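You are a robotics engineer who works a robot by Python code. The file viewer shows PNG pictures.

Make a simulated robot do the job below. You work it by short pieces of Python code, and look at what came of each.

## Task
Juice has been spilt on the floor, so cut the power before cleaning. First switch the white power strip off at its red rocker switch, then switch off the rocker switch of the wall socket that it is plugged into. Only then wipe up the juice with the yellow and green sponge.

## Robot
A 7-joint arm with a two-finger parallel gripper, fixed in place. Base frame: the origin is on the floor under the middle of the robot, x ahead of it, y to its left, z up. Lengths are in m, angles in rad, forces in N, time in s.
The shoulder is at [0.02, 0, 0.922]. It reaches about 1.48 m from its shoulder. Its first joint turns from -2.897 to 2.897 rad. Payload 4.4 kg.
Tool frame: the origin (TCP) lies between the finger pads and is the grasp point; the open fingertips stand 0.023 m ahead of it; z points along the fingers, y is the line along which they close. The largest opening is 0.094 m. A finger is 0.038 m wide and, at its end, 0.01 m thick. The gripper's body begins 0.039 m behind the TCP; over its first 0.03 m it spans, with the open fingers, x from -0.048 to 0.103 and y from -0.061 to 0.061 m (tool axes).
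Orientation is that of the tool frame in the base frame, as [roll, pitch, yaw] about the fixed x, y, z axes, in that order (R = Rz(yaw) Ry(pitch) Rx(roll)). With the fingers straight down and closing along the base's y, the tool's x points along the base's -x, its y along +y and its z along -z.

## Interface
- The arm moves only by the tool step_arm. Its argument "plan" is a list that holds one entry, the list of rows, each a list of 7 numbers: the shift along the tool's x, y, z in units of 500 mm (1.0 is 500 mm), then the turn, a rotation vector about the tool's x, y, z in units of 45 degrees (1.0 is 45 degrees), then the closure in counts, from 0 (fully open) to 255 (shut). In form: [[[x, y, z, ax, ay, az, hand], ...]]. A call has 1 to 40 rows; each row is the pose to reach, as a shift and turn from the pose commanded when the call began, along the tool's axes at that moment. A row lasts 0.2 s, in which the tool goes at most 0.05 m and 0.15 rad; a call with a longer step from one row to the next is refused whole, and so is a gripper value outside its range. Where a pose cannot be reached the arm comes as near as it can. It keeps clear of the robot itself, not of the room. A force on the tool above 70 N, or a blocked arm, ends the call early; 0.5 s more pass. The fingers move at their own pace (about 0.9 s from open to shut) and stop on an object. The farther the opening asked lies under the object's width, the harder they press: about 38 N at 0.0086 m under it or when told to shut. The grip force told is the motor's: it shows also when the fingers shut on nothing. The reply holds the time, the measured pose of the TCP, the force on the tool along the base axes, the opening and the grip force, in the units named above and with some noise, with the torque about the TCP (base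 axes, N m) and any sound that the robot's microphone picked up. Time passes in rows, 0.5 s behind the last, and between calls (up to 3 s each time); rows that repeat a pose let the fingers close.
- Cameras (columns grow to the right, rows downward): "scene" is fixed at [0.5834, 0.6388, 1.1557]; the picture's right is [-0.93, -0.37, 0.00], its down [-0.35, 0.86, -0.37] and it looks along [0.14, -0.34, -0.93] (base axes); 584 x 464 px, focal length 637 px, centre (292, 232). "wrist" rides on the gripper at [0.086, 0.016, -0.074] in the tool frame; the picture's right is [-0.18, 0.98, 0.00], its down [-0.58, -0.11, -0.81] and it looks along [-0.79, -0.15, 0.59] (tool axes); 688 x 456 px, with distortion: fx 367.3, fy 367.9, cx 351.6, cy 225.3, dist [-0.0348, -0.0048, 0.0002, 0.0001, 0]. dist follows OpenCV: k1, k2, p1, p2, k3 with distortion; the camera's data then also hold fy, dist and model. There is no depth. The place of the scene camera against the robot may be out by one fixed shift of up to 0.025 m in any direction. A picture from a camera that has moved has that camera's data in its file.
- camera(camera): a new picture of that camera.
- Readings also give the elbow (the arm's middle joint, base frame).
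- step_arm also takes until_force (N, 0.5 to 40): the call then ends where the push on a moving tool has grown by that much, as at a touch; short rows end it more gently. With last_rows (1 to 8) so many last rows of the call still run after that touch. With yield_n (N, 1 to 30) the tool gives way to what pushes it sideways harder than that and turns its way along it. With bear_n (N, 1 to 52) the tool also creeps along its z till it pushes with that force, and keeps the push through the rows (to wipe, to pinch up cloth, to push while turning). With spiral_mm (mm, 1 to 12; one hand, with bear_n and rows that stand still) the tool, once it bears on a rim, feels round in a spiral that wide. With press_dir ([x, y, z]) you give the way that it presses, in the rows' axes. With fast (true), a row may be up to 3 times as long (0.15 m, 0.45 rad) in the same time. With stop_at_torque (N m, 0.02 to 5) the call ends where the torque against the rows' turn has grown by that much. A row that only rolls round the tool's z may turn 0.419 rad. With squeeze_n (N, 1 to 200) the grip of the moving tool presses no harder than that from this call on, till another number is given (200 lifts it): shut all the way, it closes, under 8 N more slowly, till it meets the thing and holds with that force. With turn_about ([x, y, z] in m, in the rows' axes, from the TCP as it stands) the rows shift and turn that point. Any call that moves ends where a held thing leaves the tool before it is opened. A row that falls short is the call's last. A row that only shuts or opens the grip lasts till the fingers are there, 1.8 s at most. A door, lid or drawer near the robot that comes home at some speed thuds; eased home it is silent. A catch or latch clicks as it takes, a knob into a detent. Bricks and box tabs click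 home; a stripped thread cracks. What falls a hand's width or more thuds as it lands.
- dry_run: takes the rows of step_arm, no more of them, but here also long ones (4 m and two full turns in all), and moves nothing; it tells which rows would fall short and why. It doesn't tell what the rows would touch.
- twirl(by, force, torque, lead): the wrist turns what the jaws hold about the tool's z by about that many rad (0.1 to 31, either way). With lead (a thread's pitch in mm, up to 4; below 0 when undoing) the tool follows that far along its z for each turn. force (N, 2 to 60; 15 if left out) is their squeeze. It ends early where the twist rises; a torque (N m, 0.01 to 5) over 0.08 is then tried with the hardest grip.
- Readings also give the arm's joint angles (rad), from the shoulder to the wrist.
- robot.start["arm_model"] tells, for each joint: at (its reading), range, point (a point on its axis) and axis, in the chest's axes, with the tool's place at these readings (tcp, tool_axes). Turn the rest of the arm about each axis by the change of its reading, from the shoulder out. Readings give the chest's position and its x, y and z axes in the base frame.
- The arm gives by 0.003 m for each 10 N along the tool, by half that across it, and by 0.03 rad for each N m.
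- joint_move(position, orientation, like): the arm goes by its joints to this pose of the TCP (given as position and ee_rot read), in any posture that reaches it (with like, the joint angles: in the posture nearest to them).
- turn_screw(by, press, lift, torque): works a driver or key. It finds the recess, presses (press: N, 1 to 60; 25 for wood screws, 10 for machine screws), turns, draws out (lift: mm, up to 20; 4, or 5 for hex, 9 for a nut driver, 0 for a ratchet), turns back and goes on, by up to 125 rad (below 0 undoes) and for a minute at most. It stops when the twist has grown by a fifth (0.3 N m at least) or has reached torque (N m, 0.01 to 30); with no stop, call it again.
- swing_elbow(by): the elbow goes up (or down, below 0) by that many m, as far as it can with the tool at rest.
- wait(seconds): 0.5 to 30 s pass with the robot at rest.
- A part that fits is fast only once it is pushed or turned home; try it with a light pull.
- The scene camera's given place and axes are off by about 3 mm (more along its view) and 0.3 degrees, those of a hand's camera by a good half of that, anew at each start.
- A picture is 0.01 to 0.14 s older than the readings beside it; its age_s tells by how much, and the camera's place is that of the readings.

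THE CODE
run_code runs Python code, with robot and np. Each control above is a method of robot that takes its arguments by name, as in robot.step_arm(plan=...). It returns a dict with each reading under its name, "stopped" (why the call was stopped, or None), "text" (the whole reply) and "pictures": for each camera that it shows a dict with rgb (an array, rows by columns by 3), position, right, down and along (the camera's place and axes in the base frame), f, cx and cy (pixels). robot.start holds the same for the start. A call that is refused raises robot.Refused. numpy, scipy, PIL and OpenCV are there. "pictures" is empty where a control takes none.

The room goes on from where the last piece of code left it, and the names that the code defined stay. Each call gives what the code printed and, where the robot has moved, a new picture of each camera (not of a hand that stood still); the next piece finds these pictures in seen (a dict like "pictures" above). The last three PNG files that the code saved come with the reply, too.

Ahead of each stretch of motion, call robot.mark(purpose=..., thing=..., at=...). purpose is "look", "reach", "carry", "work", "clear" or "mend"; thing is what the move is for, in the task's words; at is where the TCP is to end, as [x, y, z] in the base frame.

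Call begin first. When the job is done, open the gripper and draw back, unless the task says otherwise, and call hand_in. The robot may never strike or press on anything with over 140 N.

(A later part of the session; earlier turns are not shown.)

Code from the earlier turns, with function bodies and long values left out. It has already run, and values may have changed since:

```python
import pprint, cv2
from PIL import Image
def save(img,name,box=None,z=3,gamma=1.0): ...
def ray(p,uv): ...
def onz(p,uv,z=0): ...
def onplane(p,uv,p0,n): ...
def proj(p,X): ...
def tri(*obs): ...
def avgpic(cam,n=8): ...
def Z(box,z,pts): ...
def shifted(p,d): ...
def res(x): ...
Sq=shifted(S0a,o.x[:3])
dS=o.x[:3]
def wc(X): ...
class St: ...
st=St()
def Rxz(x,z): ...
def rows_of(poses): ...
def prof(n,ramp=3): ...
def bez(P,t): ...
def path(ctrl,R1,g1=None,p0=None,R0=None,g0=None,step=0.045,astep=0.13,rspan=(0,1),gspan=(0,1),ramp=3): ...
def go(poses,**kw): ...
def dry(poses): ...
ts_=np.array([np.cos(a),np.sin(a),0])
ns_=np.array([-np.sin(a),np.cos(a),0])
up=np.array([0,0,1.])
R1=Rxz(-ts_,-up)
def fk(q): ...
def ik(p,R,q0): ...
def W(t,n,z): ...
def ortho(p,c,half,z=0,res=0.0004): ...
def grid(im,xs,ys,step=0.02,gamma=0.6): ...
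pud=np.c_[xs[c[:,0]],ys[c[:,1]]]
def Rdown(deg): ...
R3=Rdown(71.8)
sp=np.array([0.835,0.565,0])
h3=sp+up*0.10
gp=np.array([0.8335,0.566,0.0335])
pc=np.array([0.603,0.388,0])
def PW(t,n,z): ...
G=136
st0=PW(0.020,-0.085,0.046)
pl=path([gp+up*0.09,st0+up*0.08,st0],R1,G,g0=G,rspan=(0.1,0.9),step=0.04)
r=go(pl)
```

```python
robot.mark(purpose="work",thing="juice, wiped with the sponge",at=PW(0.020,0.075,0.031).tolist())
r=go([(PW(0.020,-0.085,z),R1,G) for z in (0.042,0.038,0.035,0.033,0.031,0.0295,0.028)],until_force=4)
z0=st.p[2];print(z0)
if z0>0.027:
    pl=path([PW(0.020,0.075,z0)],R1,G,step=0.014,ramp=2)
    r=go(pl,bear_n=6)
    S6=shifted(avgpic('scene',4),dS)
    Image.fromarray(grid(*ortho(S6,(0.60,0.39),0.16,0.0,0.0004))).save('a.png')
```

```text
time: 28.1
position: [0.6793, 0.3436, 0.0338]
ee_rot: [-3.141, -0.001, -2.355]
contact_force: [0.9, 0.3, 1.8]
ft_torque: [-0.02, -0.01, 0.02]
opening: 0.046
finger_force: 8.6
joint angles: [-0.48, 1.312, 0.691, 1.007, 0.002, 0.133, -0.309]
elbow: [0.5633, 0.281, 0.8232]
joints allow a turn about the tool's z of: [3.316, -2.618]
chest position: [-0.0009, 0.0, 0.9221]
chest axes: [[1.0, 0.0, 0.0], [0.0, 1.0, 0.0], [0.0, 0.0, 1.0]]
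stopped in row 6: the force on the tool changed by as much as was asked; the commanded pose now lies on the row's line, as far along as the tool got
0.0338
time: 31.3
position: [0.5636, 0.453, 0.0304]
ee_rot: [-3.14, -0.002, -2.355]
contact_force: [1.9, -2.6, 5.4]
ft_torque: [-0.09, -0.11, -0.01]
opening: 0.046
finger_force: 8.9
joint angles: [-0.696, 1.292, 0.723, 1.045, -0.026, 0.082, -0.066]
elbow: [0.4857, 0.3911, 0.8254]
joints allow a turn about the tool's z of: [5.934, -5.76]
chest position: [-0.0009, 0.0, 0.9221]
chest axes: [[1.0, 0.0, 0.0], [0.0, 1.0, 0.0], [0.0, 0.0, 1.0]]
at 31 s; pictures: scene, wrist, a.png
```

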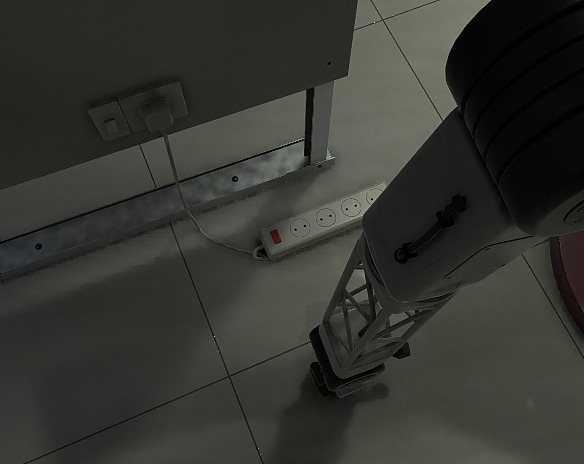

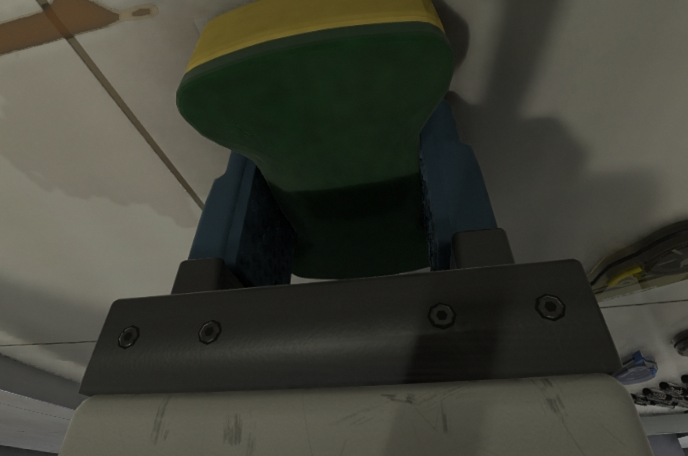

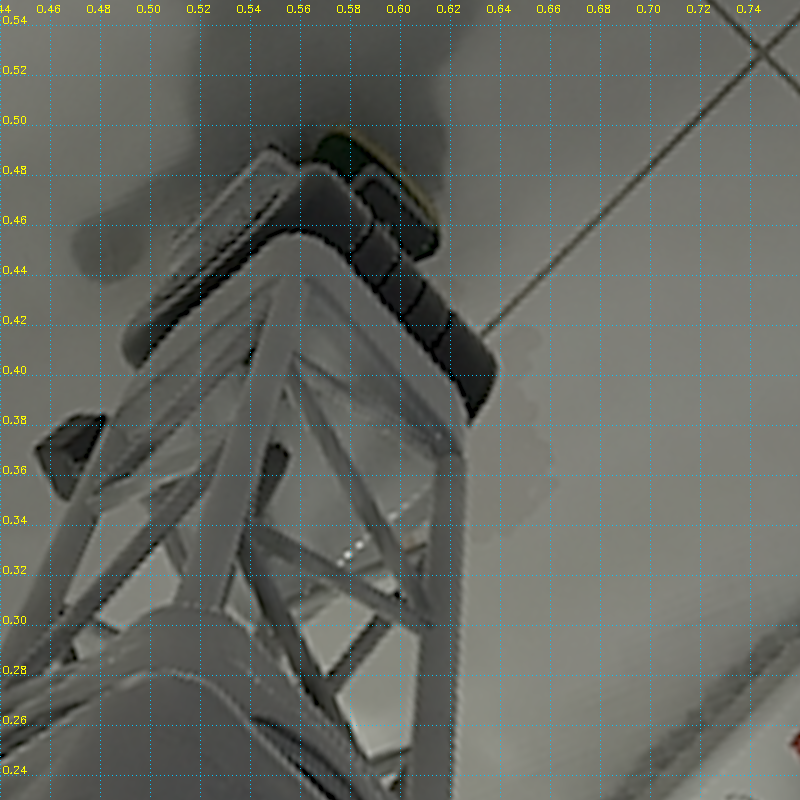

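```python
W6=avgpic('wrist',4)
print('band',[((X-pc)@ts_,(X-pc)@ns_) for X in [onz(W6,u) for u in [(0,52),(110,22),(155,10),(0,27),(60,0)]]])
def poly(pts,R,g,step=0.014,rad=0.02,ramp=2):
    pts=[st.p]+[np.array(p) for p in pts];Q=[pts[0]]
    for a,b,c in zip(pts[:-2],pts[1:-1],pts[2:]):
        la,lc=np.linalg.norm(b-a),np.linalg.norm(c-b);ra=min(rad,la/2);rc_=min(rad,lc/2)
        Q+=[bez([b+(a-b)/la*ra,b,b+(c-b)/lc*rc_],t) for t in np.linspace(0,1,20)]
    Q=np.array(Q+[pts[-1]]);L=np.r_[0,np.cumsum(np.linalg.norm(np.diff(Q,axis=0),axis=1)+1e-10)]
    for n in range(1,200):
        u=prof(n,ramp)
        if np.diff(np.r_[0,u]).max()*L[-1]<=step:break
    return [(np.array([np.interp(x*L[-1],L,Q[:,k]) for k in range(3)]),R,g) for x in u]
z0=st.p[2]
pl=poly([PW(0.020,0.085,z0),PW(-0.026,0.085,z0),PW(-0.026,-0.088,z0)],R1,G)
robot.mark(purpose="work",thing="juice, wiped with the sponge",at=pl[-1][0].tolist())
r=go(pl,bear_n=6)
S7=shifted(avgpic('scene',8),dS);W7=avgpic('wrist',8)
Image.fromarray(np.hstack([grid(*ortho(p,(0.60,0.39),0.14,0.0,0.0004)) for p in (S7,W7)])).save('a.png')
save(W7['rgb'],'b.png',z=2,gamma=0.7)
```

```text
band [(np.float64(-0.03403608890152721), np.float64(-0.025237033650023253)), (np.float64(-0.034019399057092496), np.float64(0.014680432723863282)), (np.float64(-0.034173942984265404), np.float64(0.0291621081783898)), (np.float64(-0.04034448622885349), np.float64(-0.01828312365282463)), (np.float64(-0.04233881861322964), np.float64(0.005098627253438447))]
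time: 35.4
position: [0.6458, 0.3092, 0.0304]
ee_rot: [3.139, -0.004, -2.355]
contact_force: [-3.2, 3.5, 7.0]
ft_torque: [0.11, 0.12, 0.02]
opening: 0.046
finger_force: 8.6
joint angles: [-0.459, 1.286, 0.733, 1.054, 0.037, 0.073, -0.365]
elbow: [0.5656, 0.2695, 0.8262]
joints allow a turn about the tool's z of: [6.109, -5.411]
chest position: [-0.0009, 0.0, 0.9221]
chest axes: [[1.0, 0.0, 0.0], [0.0, 1.0, 0.0], [0.0, 0.0, 1.0]]
at 35 s; pictures: scene, wrist, a.png, b.png
```

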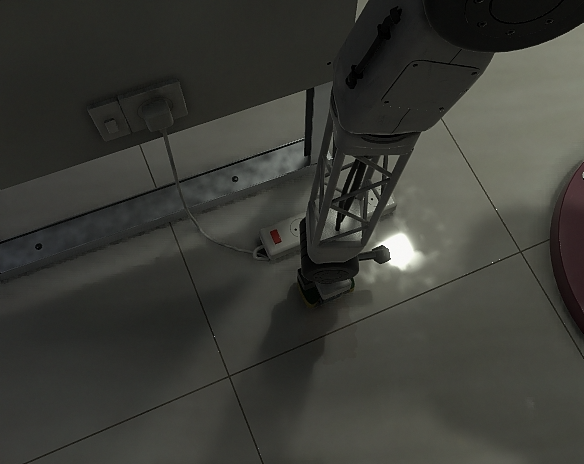

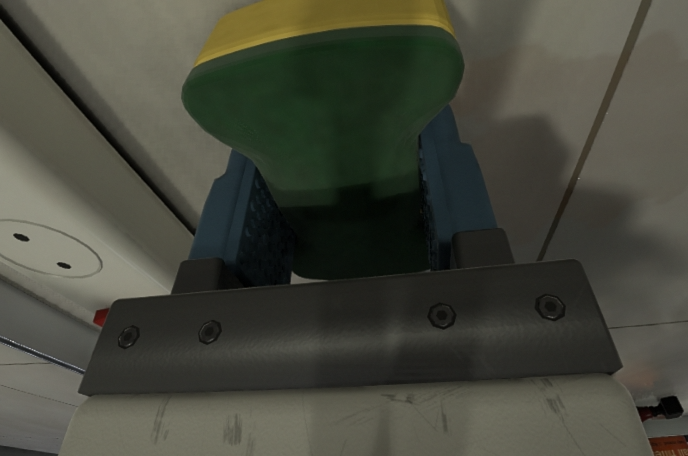

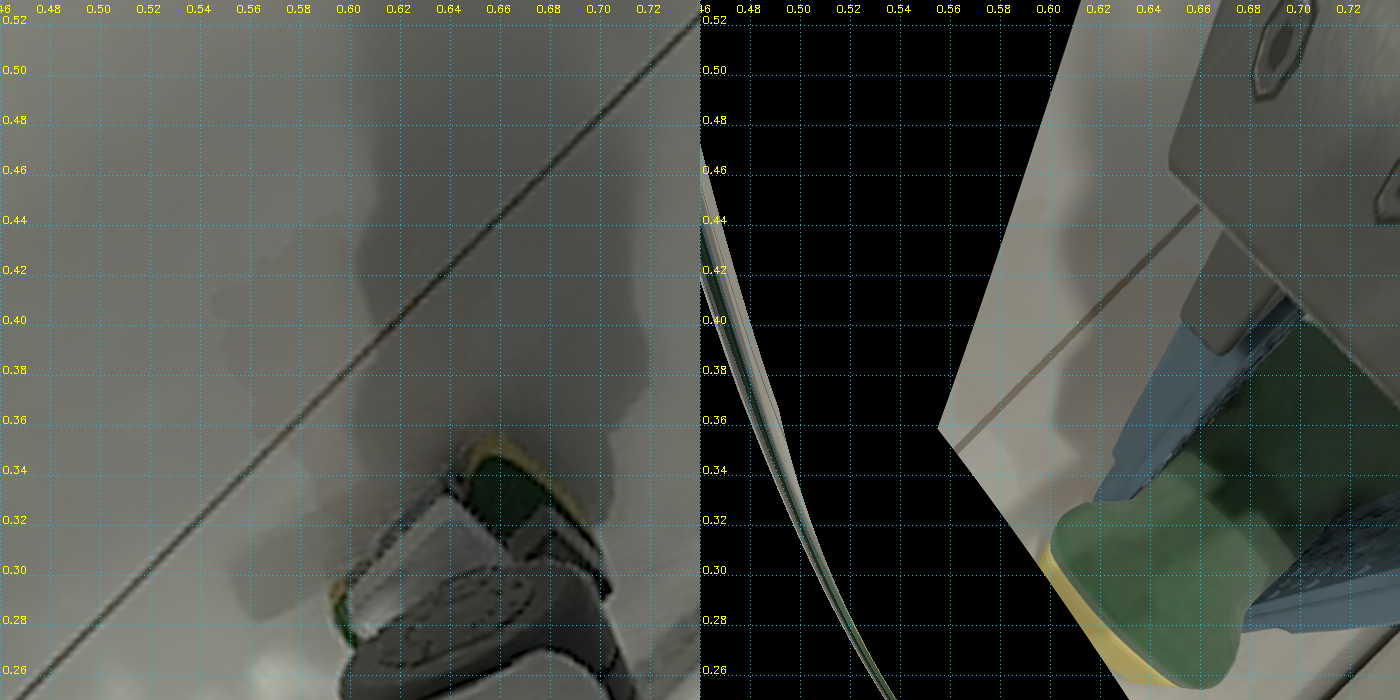

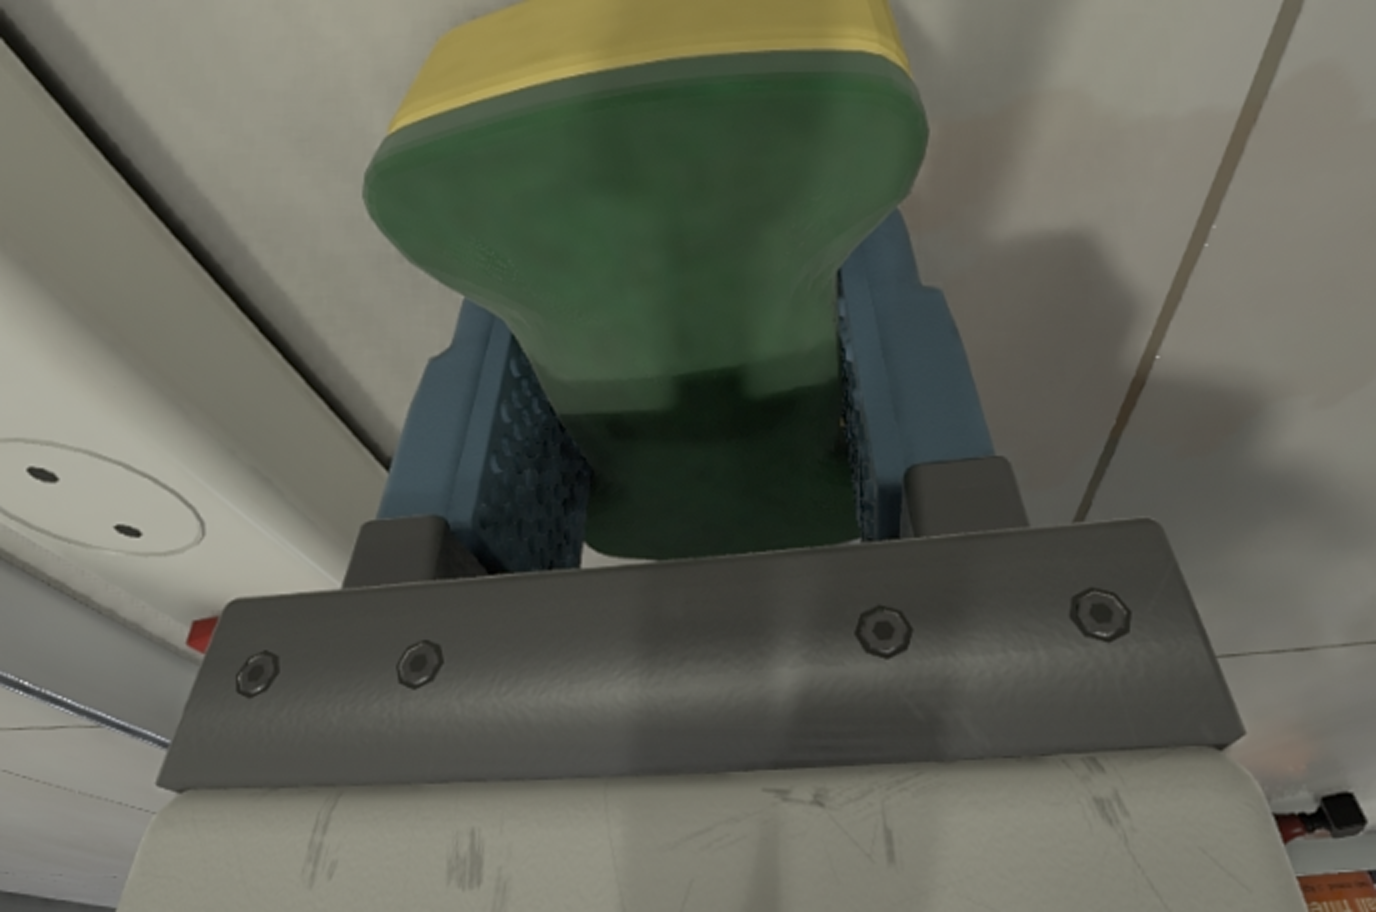

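```python
def chroma(p,c=(0.60,0.39),half=0.14,ref=None,gain=2500):
    im,xs,ys=ortho(p,c,half,0.0,0.0004);im=cv2.GaussianBlur(im,(0,0),3)+1
    k=np.log(im[...,0]/im[...,2]);l=np.log(im.sum(-1))
    return k,l,xs,ys
def show(ps,name,gain=2000):
    o=[]
    for p in ps:
        k,l,xs,ys=chroma(p);k=k-np.median(k[k!=0])
        a=np.clip(100+gain*k,0,255);o.append(grid(np.repeat(a[...,None],3,-1),xs,ys,0.04,1))
    Image.fromarray(np.hstack(o)).save(name)
S7=shifted(avgpic('scene',24),dS);W7=avgpic('wrist',16)
show([S7,W7],'a.png')
a=S7['rgb'][280:390,280:390];a=np.clip((a-30)/(85-30),0,1)*255
save(a,'b.png',z=9)
print(robot.camera(camera='scene')['text'])
```

```text
taken
at 35 s; pictures: a.png, b.png
```

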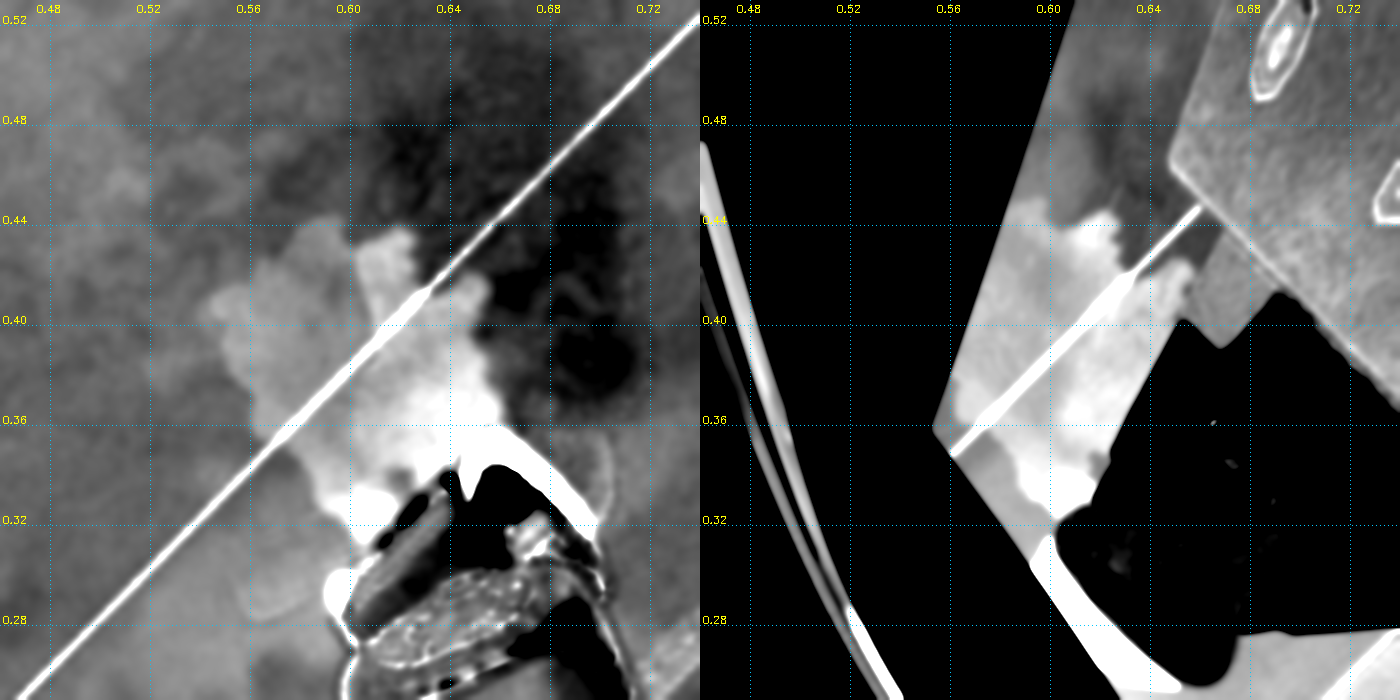

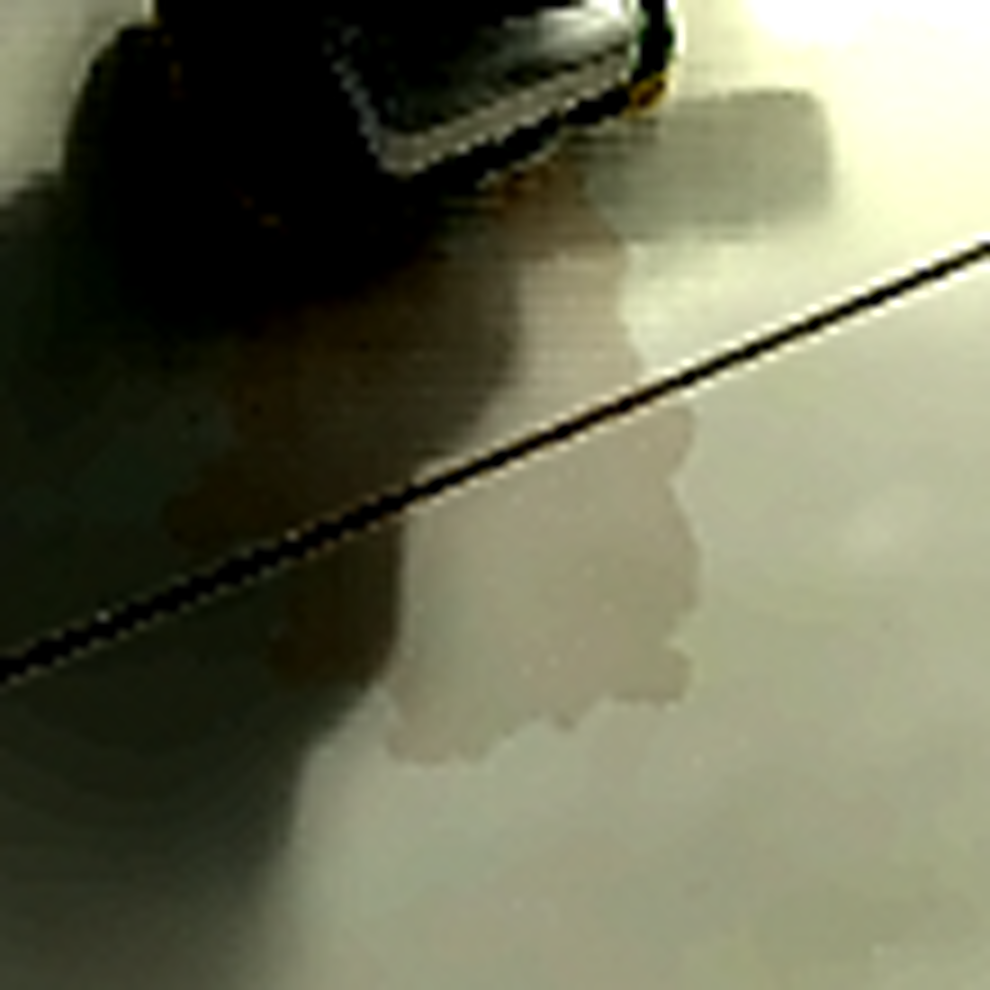

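```python
z0=st.p[2]
pl=poly([PW(-0.020,0.082,z0),PW(0.028,0.082,z0),PW(0.028,-0.085,z0)],R1,G,rad=0.024)
print(len(pl))
robot.mark(purpose="work",thing="juice, wiped with the sponge",at=pl[-1][0].tolist())
r=go(pl,bear_n=7)
S8=shifted(avgpic('scene',24),dS);W8=avgpic('wrist',12)
show([S7,S8],'a.png')
a=S8['rgb'][280:390,280:390];a=np.clip((a-30)/(85-30),0,1)*255
save(a,'b.png',z=9)
```

```text
28
time: 41.5
position: [0.6839, 0.3501, 0.0305]
ee_rot: [3.138, -0.003, -2.352]
contact_force: [-2.6, 3.1, 6.5]
ft_torque: [0.11, 0.05, 0.02]
opening: 0.046
finger_force: 8.4
joint angles: [-0.483, 1.328, 0.674, 1.0, 0.024, 0.143, -0.33]
elbow: [0.5611, 0.287, 0.8193]
joints allow a turn about the tool's z of: [3.316, -2.618]
chest position: [-0.0009, 0.0, 0.9221]
chest axes: [[1.0, -0.0001, 0.0], [0.0001, 1.0, 0.0], [0.0, 0.0, 1.0]]
at 41 s; pictures: scene, wrist, a.png, b.png
```

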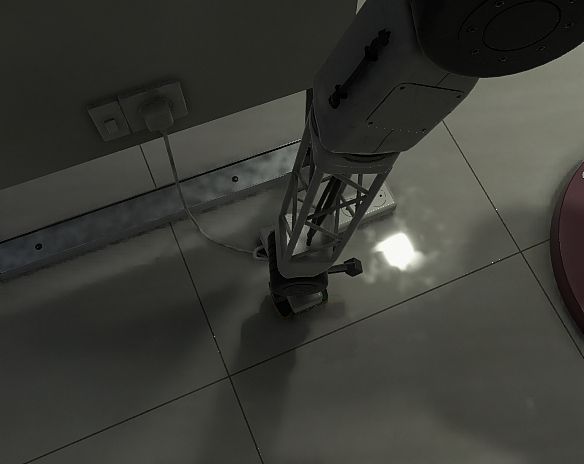

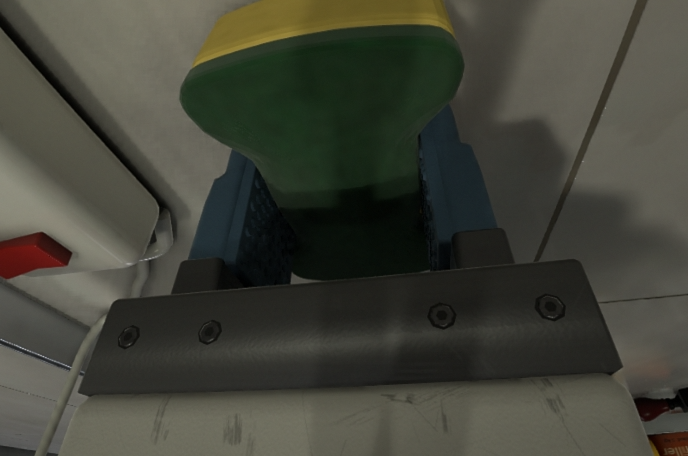

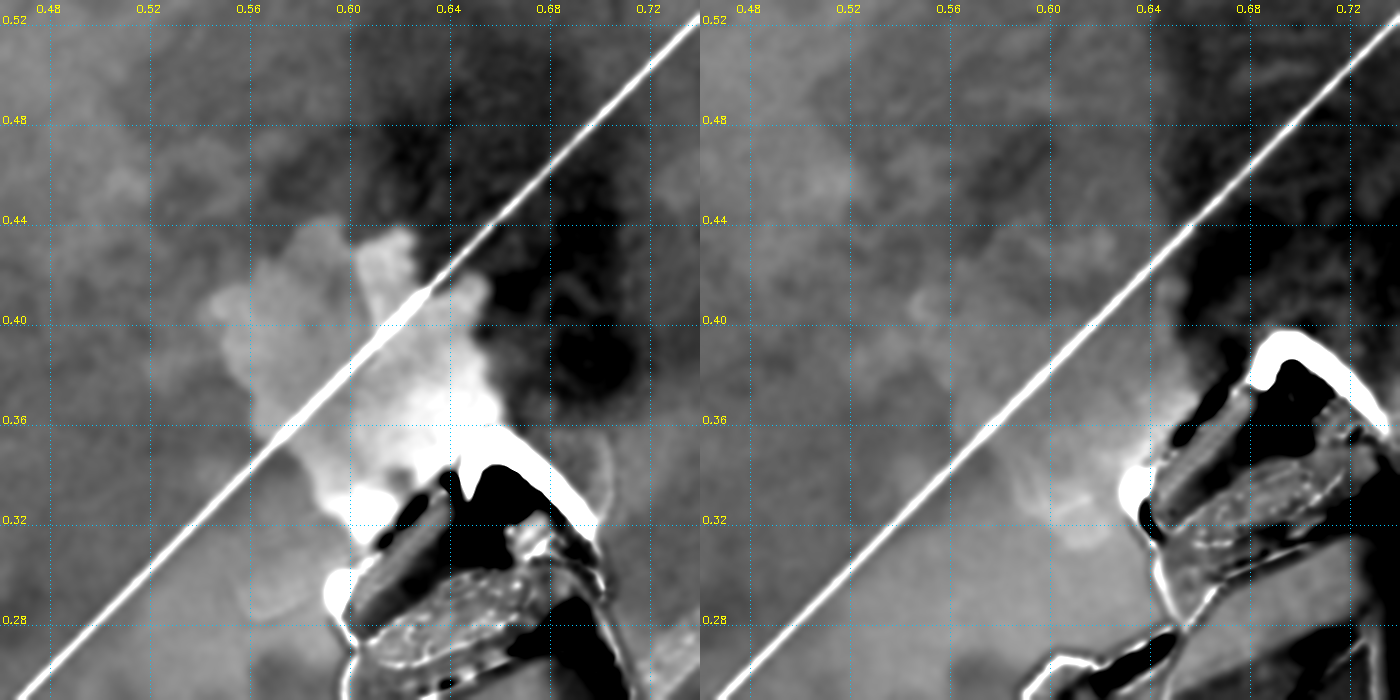

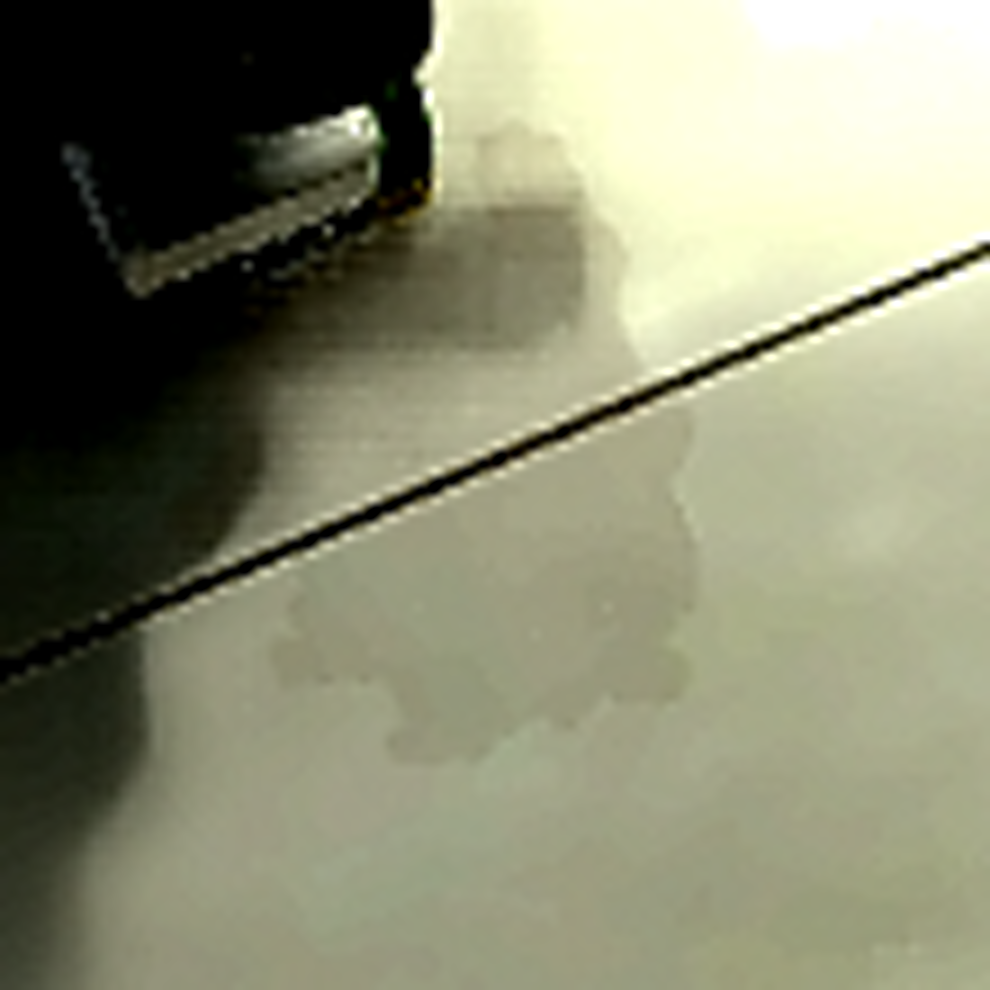

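```python
def samp(p,xy,r=0.003):
    im,_,_=ortho(p,xy,r,0,0.0005);return im.reshape(-1,3).mean(0)
for a_,b_ in [((0.552,0.409),(0.538,0.416)),((0.558,0.390),(0.545,0.378)),((0.590,0.437),(0.582,0.450)),((0.572,0.420),(0.562,0.432))]:
    print(a_,[np.round(samp(p,a_)/samp(p,b_),3) for p in (Sq,S7,S8)])
print('puddle',samp(Sq,(0.58,0.40))/samp(Sq,(0.54,0.42)))
a=np.clip((W8['rgb'][0:300,440:688]-50)/(130-50),0,1)*255
save(a,'a.png',z=3)
```

```text
(0.552, 0.409) [array([0.656, 0.585, 0.488], dtype=float32), array([0.945, 0.935, 0.917], dtype=float32), array([0.956, 0.949, 0.938], dtype=float32)]
(0.558, 0.39) [array([1.288, 1.231, 1.283], dtype=float32), array([0.919, 0.903, 0.882], dtype=float32), array([0.934, 0.924, 0.914], dtype=float32)]
(0.59, 0.437) [array([0.882, 0.835, 0.787], dtype=float32), array([0.939, 0.917, 0.901], dtype=float32), array([0.964, 0.949, 0.948], dtype=float32)]
(0.572, 0.42) [array([0.744, 0.564, 0.388], dtype=float32), array([0.961, 0.94 , 0.932], dtype=float32), array([0.976, 0.967, 0.964], dtype=float32)]
puddle [0.7936 0.5786 0.3804]
at 41 s; pictures: a.png
```

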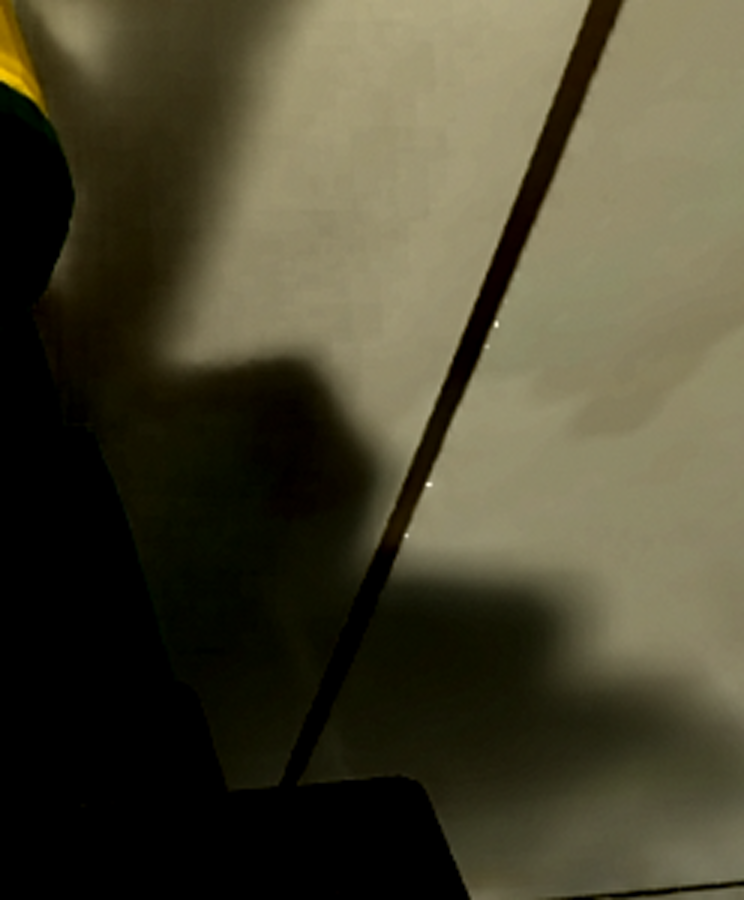

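```python
z0=st.p[2]
pl=poly([PW(-0.004,-0.088,z0),PW(-0.002,0.088,z0)],R1,G,rad=0.016)
robot.mark(purpose="work",thing="juice, wiped with the sponge",at=pl[-1][0].tolist())
r=go(pl,bear_n=7)
if not r['stopped']:
    home=gp+up*0.001
    robot.mark(purpose="carry",thing="yellow and green sponge",at=home.tolist())
    pl=path([st.p+up*0.08,home+up*0.09,home],R3,G,rspan=(0.1,0.85),step=0.035)
    r=go(pl)
    S9=shifted(avgpic('scene',24),dS)
    show([S8,S9],'a.png')
    a=S9['rgb'][260:410,260:410];a=np.clip((a-30)/(95-30),0,1)*255
    save(a,'b.png',z=7)
    for a_,b_ in [((0.552,0.409),(0.538,0.416)),((0.558,0.390),(0.545,0.378)),((0.590,0.437),(0.582,0.450)),((0.572,0.420),(0.562,0.432))]:
        print(a_,[np.round(samp(p,a_)/samp(p,b_),3) for p in (S7,S8,S9)])
```

```text
time: 45.2
position: [0.5411, 0.4458, 0.0291]
ee_rot: [-3.139, -0.002, -2.353]
contact_force: [2.5, -3.0, 5.7]
ft_torque: [-0.08, -0.08, -0.03]
opening: 0.046
finger_force: 8.5
joint angles: [-0.709, 1.286, 0.73, 1.08, -0.021, 0.045, -0.058]
elbow: [0.484, 0.3956, 0.8295]
joints allow a turn about the tool's z of: [5.934, -5.76]
chest position: [-0.0009, 0.0, 0.9221]
chest axes: [[1.0, -0.0001, 0.0], [0.0001, 1.0, 0.0], [0.0, 0.0, 1.0]]
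time: 48.4
position: [0.8322, 0.5669, 0.0336]
ee_rot: [-3.14, 0.001, -1.888]
contact_force: [0.6, 0.1, 1.6]
ft_torque: [0.01, 0.02, 0.0]
opening: 0.046
finger_force: 8.8
joint angles: [-0.609, 1.628, 0.365, 0.609, 0.0, 0.539, -0.642]
elbow: [0.5313, 0.3566, 0.7205]
joints allow a turn about the tool's z of: [3.665, -2.269]
chest position: [-0.0009, 0.0, 0.9221]
chest axes: [[1.0, 0.0, 0.0], [0.0, 1.0, 0.0], [0.0, 0.0, 1.0]]
(0.552, 0.409) [array([0.945, 0.935, 0.917], dtype=float32), array([0.956, 0.949, 0.938], dtype=float32), array([0.982, 0.979, 0.975], dtype=float32)]
(0.558, 0.39) [array([0.919, 0.903, 0.882], dtype=float32), array([0.934, 0.924, 0.914], dtype=float32), array([0.941, 0.943, 0.937], dtype=float32)]
(0.59, 0.437) [array([0.939, 0.917, 0.901], dtype=float32), array([0.964, 0.949, 0.948], dtype=float32), array([0.987, 0.985, 0.987], dtype=float32)]
(0.572, 0.42) [array([0.961, 0.94 , 0.932], dtype=float32), array([0.976, 0.967, 0.964], dtype=float32), array([0.995, 0.992, 0.985], dtype=float32)]
at 48 s; pictures: scene, wrist, a.png, b.png
```

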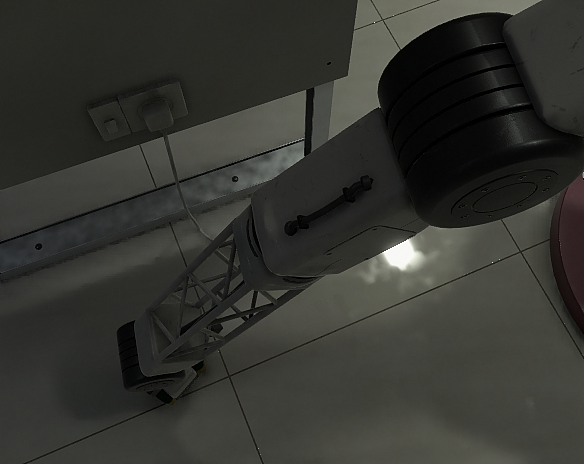

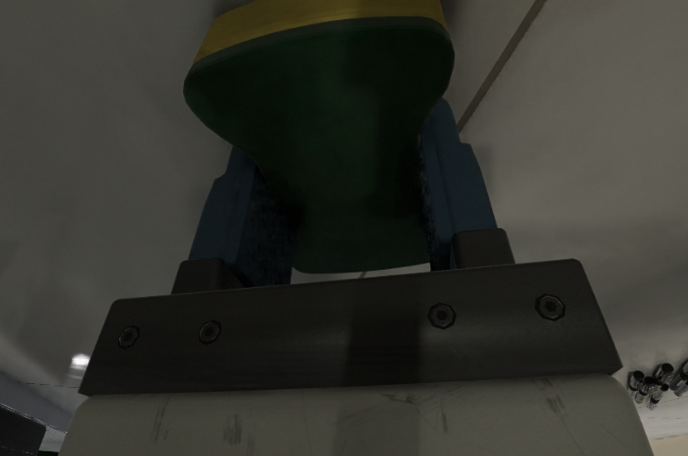

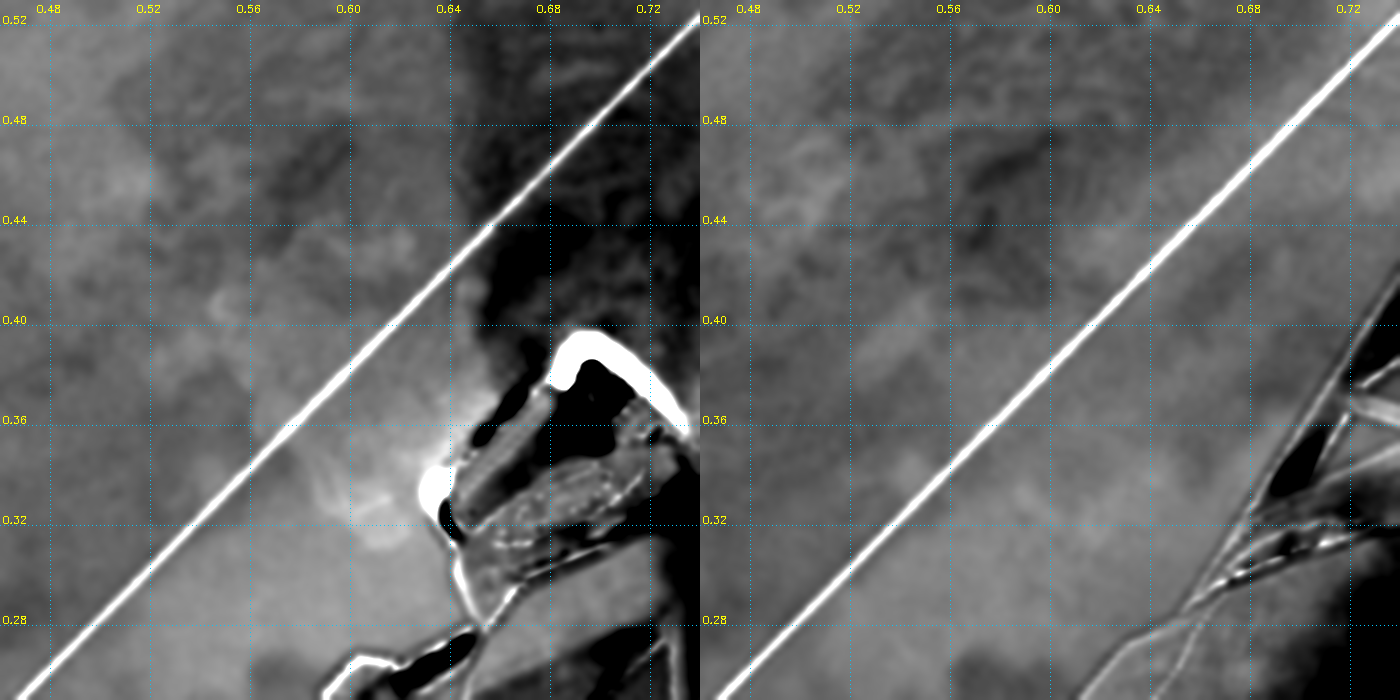

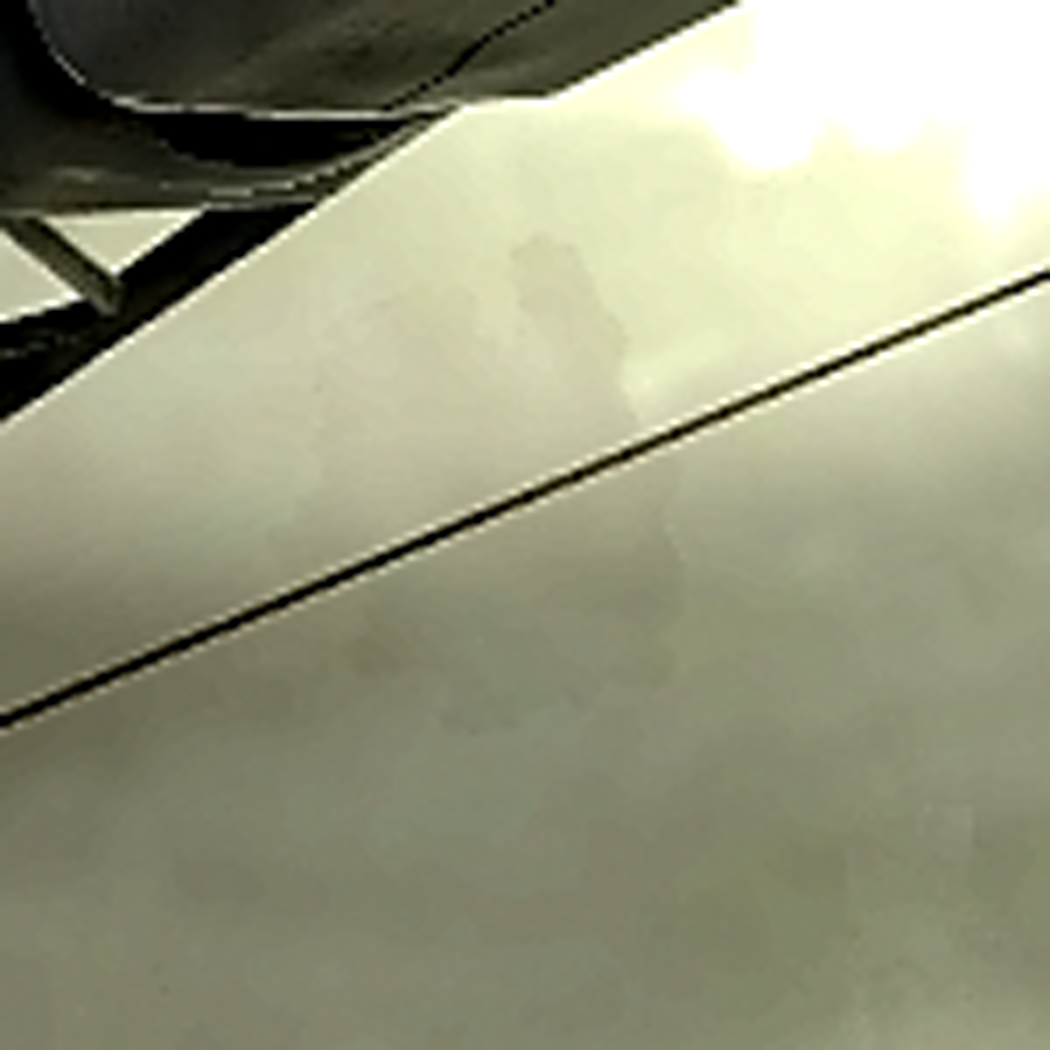

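```python
end=np.array([0.74,0.64,0.28])
robot.mark(purpose="clear",thing="yellow and green sponge",at=end.tolist())
pl=[(st.p.copy(),R3,0)]+path([st.p+up*0.16,end],R3,0,g0=0,step=0.04)
r=go(pl,squeeze_n=200)
S10=shifted(avgpic('scene',16),dS)
save(S10['rgb'],'a.png',z=2,gamma=0.6)
```

```text
time: 52.4
position: [0.7365, 0.6416, 0.2774]
ee_rot: [-3.14, 0.001, -1.888]
contact_force: [0.2, -0.9, 0.5]
ft_torque: [0.0, -0.03, 0.01]
opening: 0.094
finger_force: 0.0
joint angles: [-0.73, 1.124, 0.534, 1.018, -0.003, 0.464, -0.52]
elbow: [0.4952, 0.4262, 0.9906]
joints allow a turn about the tool's z of: [3.491, -2.443]
chest position: [-0.0009, 0.0, 0.9221]
chest axes: [[1.0, 0.0001, 0.0], [-0.0001, 1.0, 0.0], [0.0, 0.0, 1.0]]
at 52 s; pictures: scene, wrist, a.png
```

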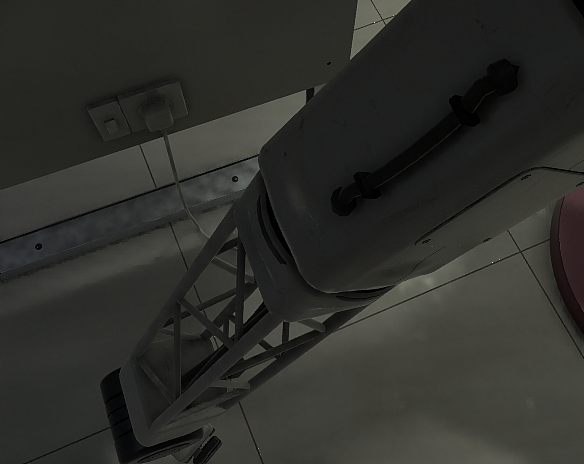

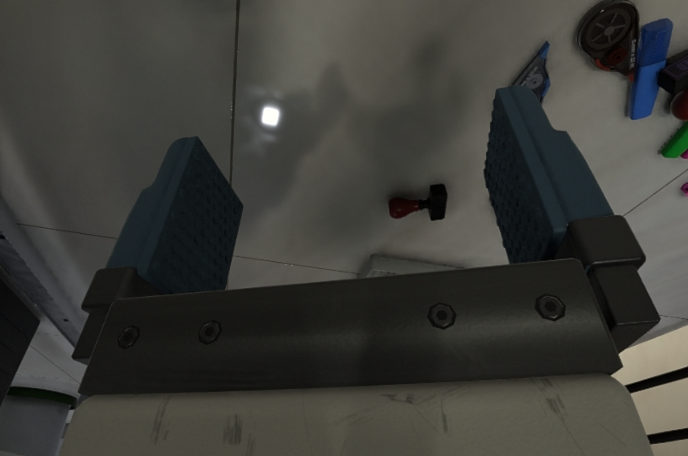

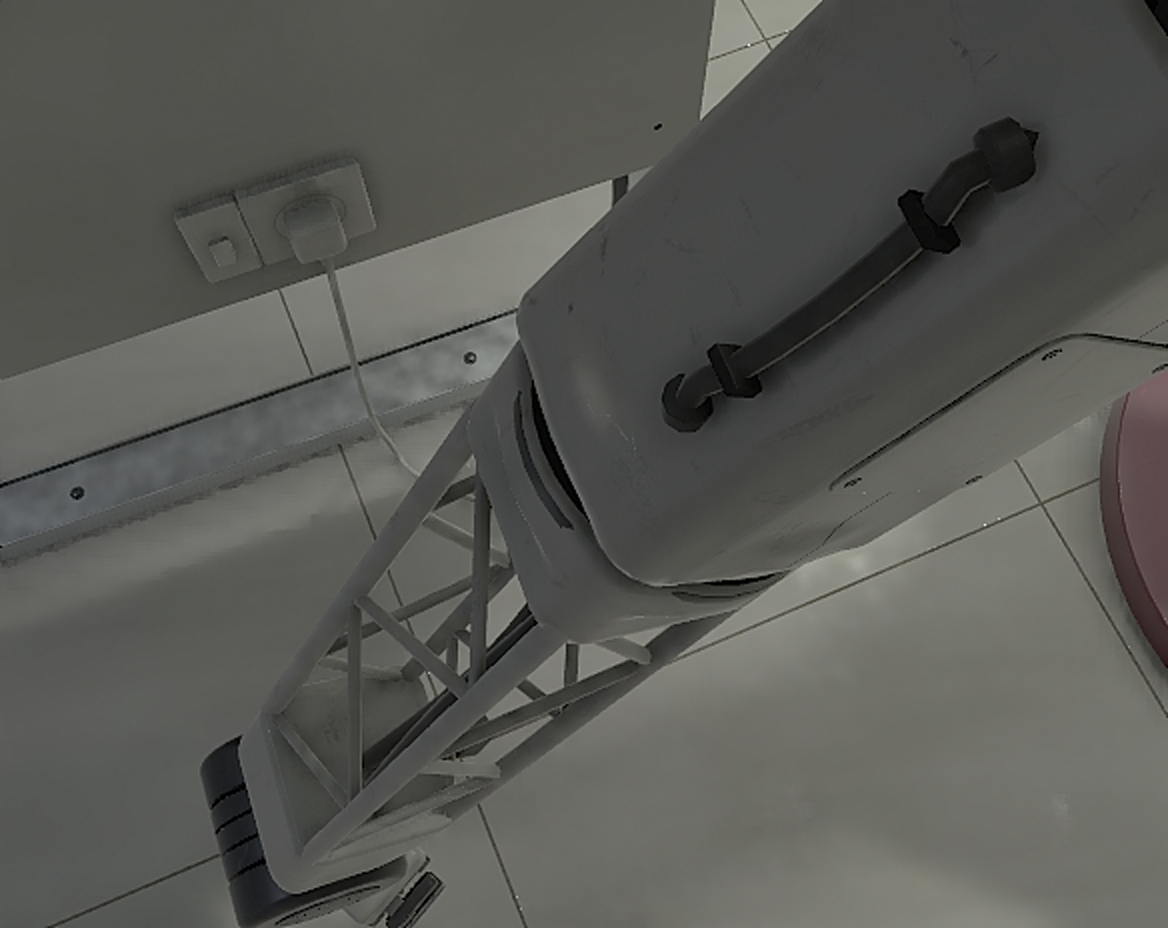

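Request:
hand_in()

```text
Handed in.
```

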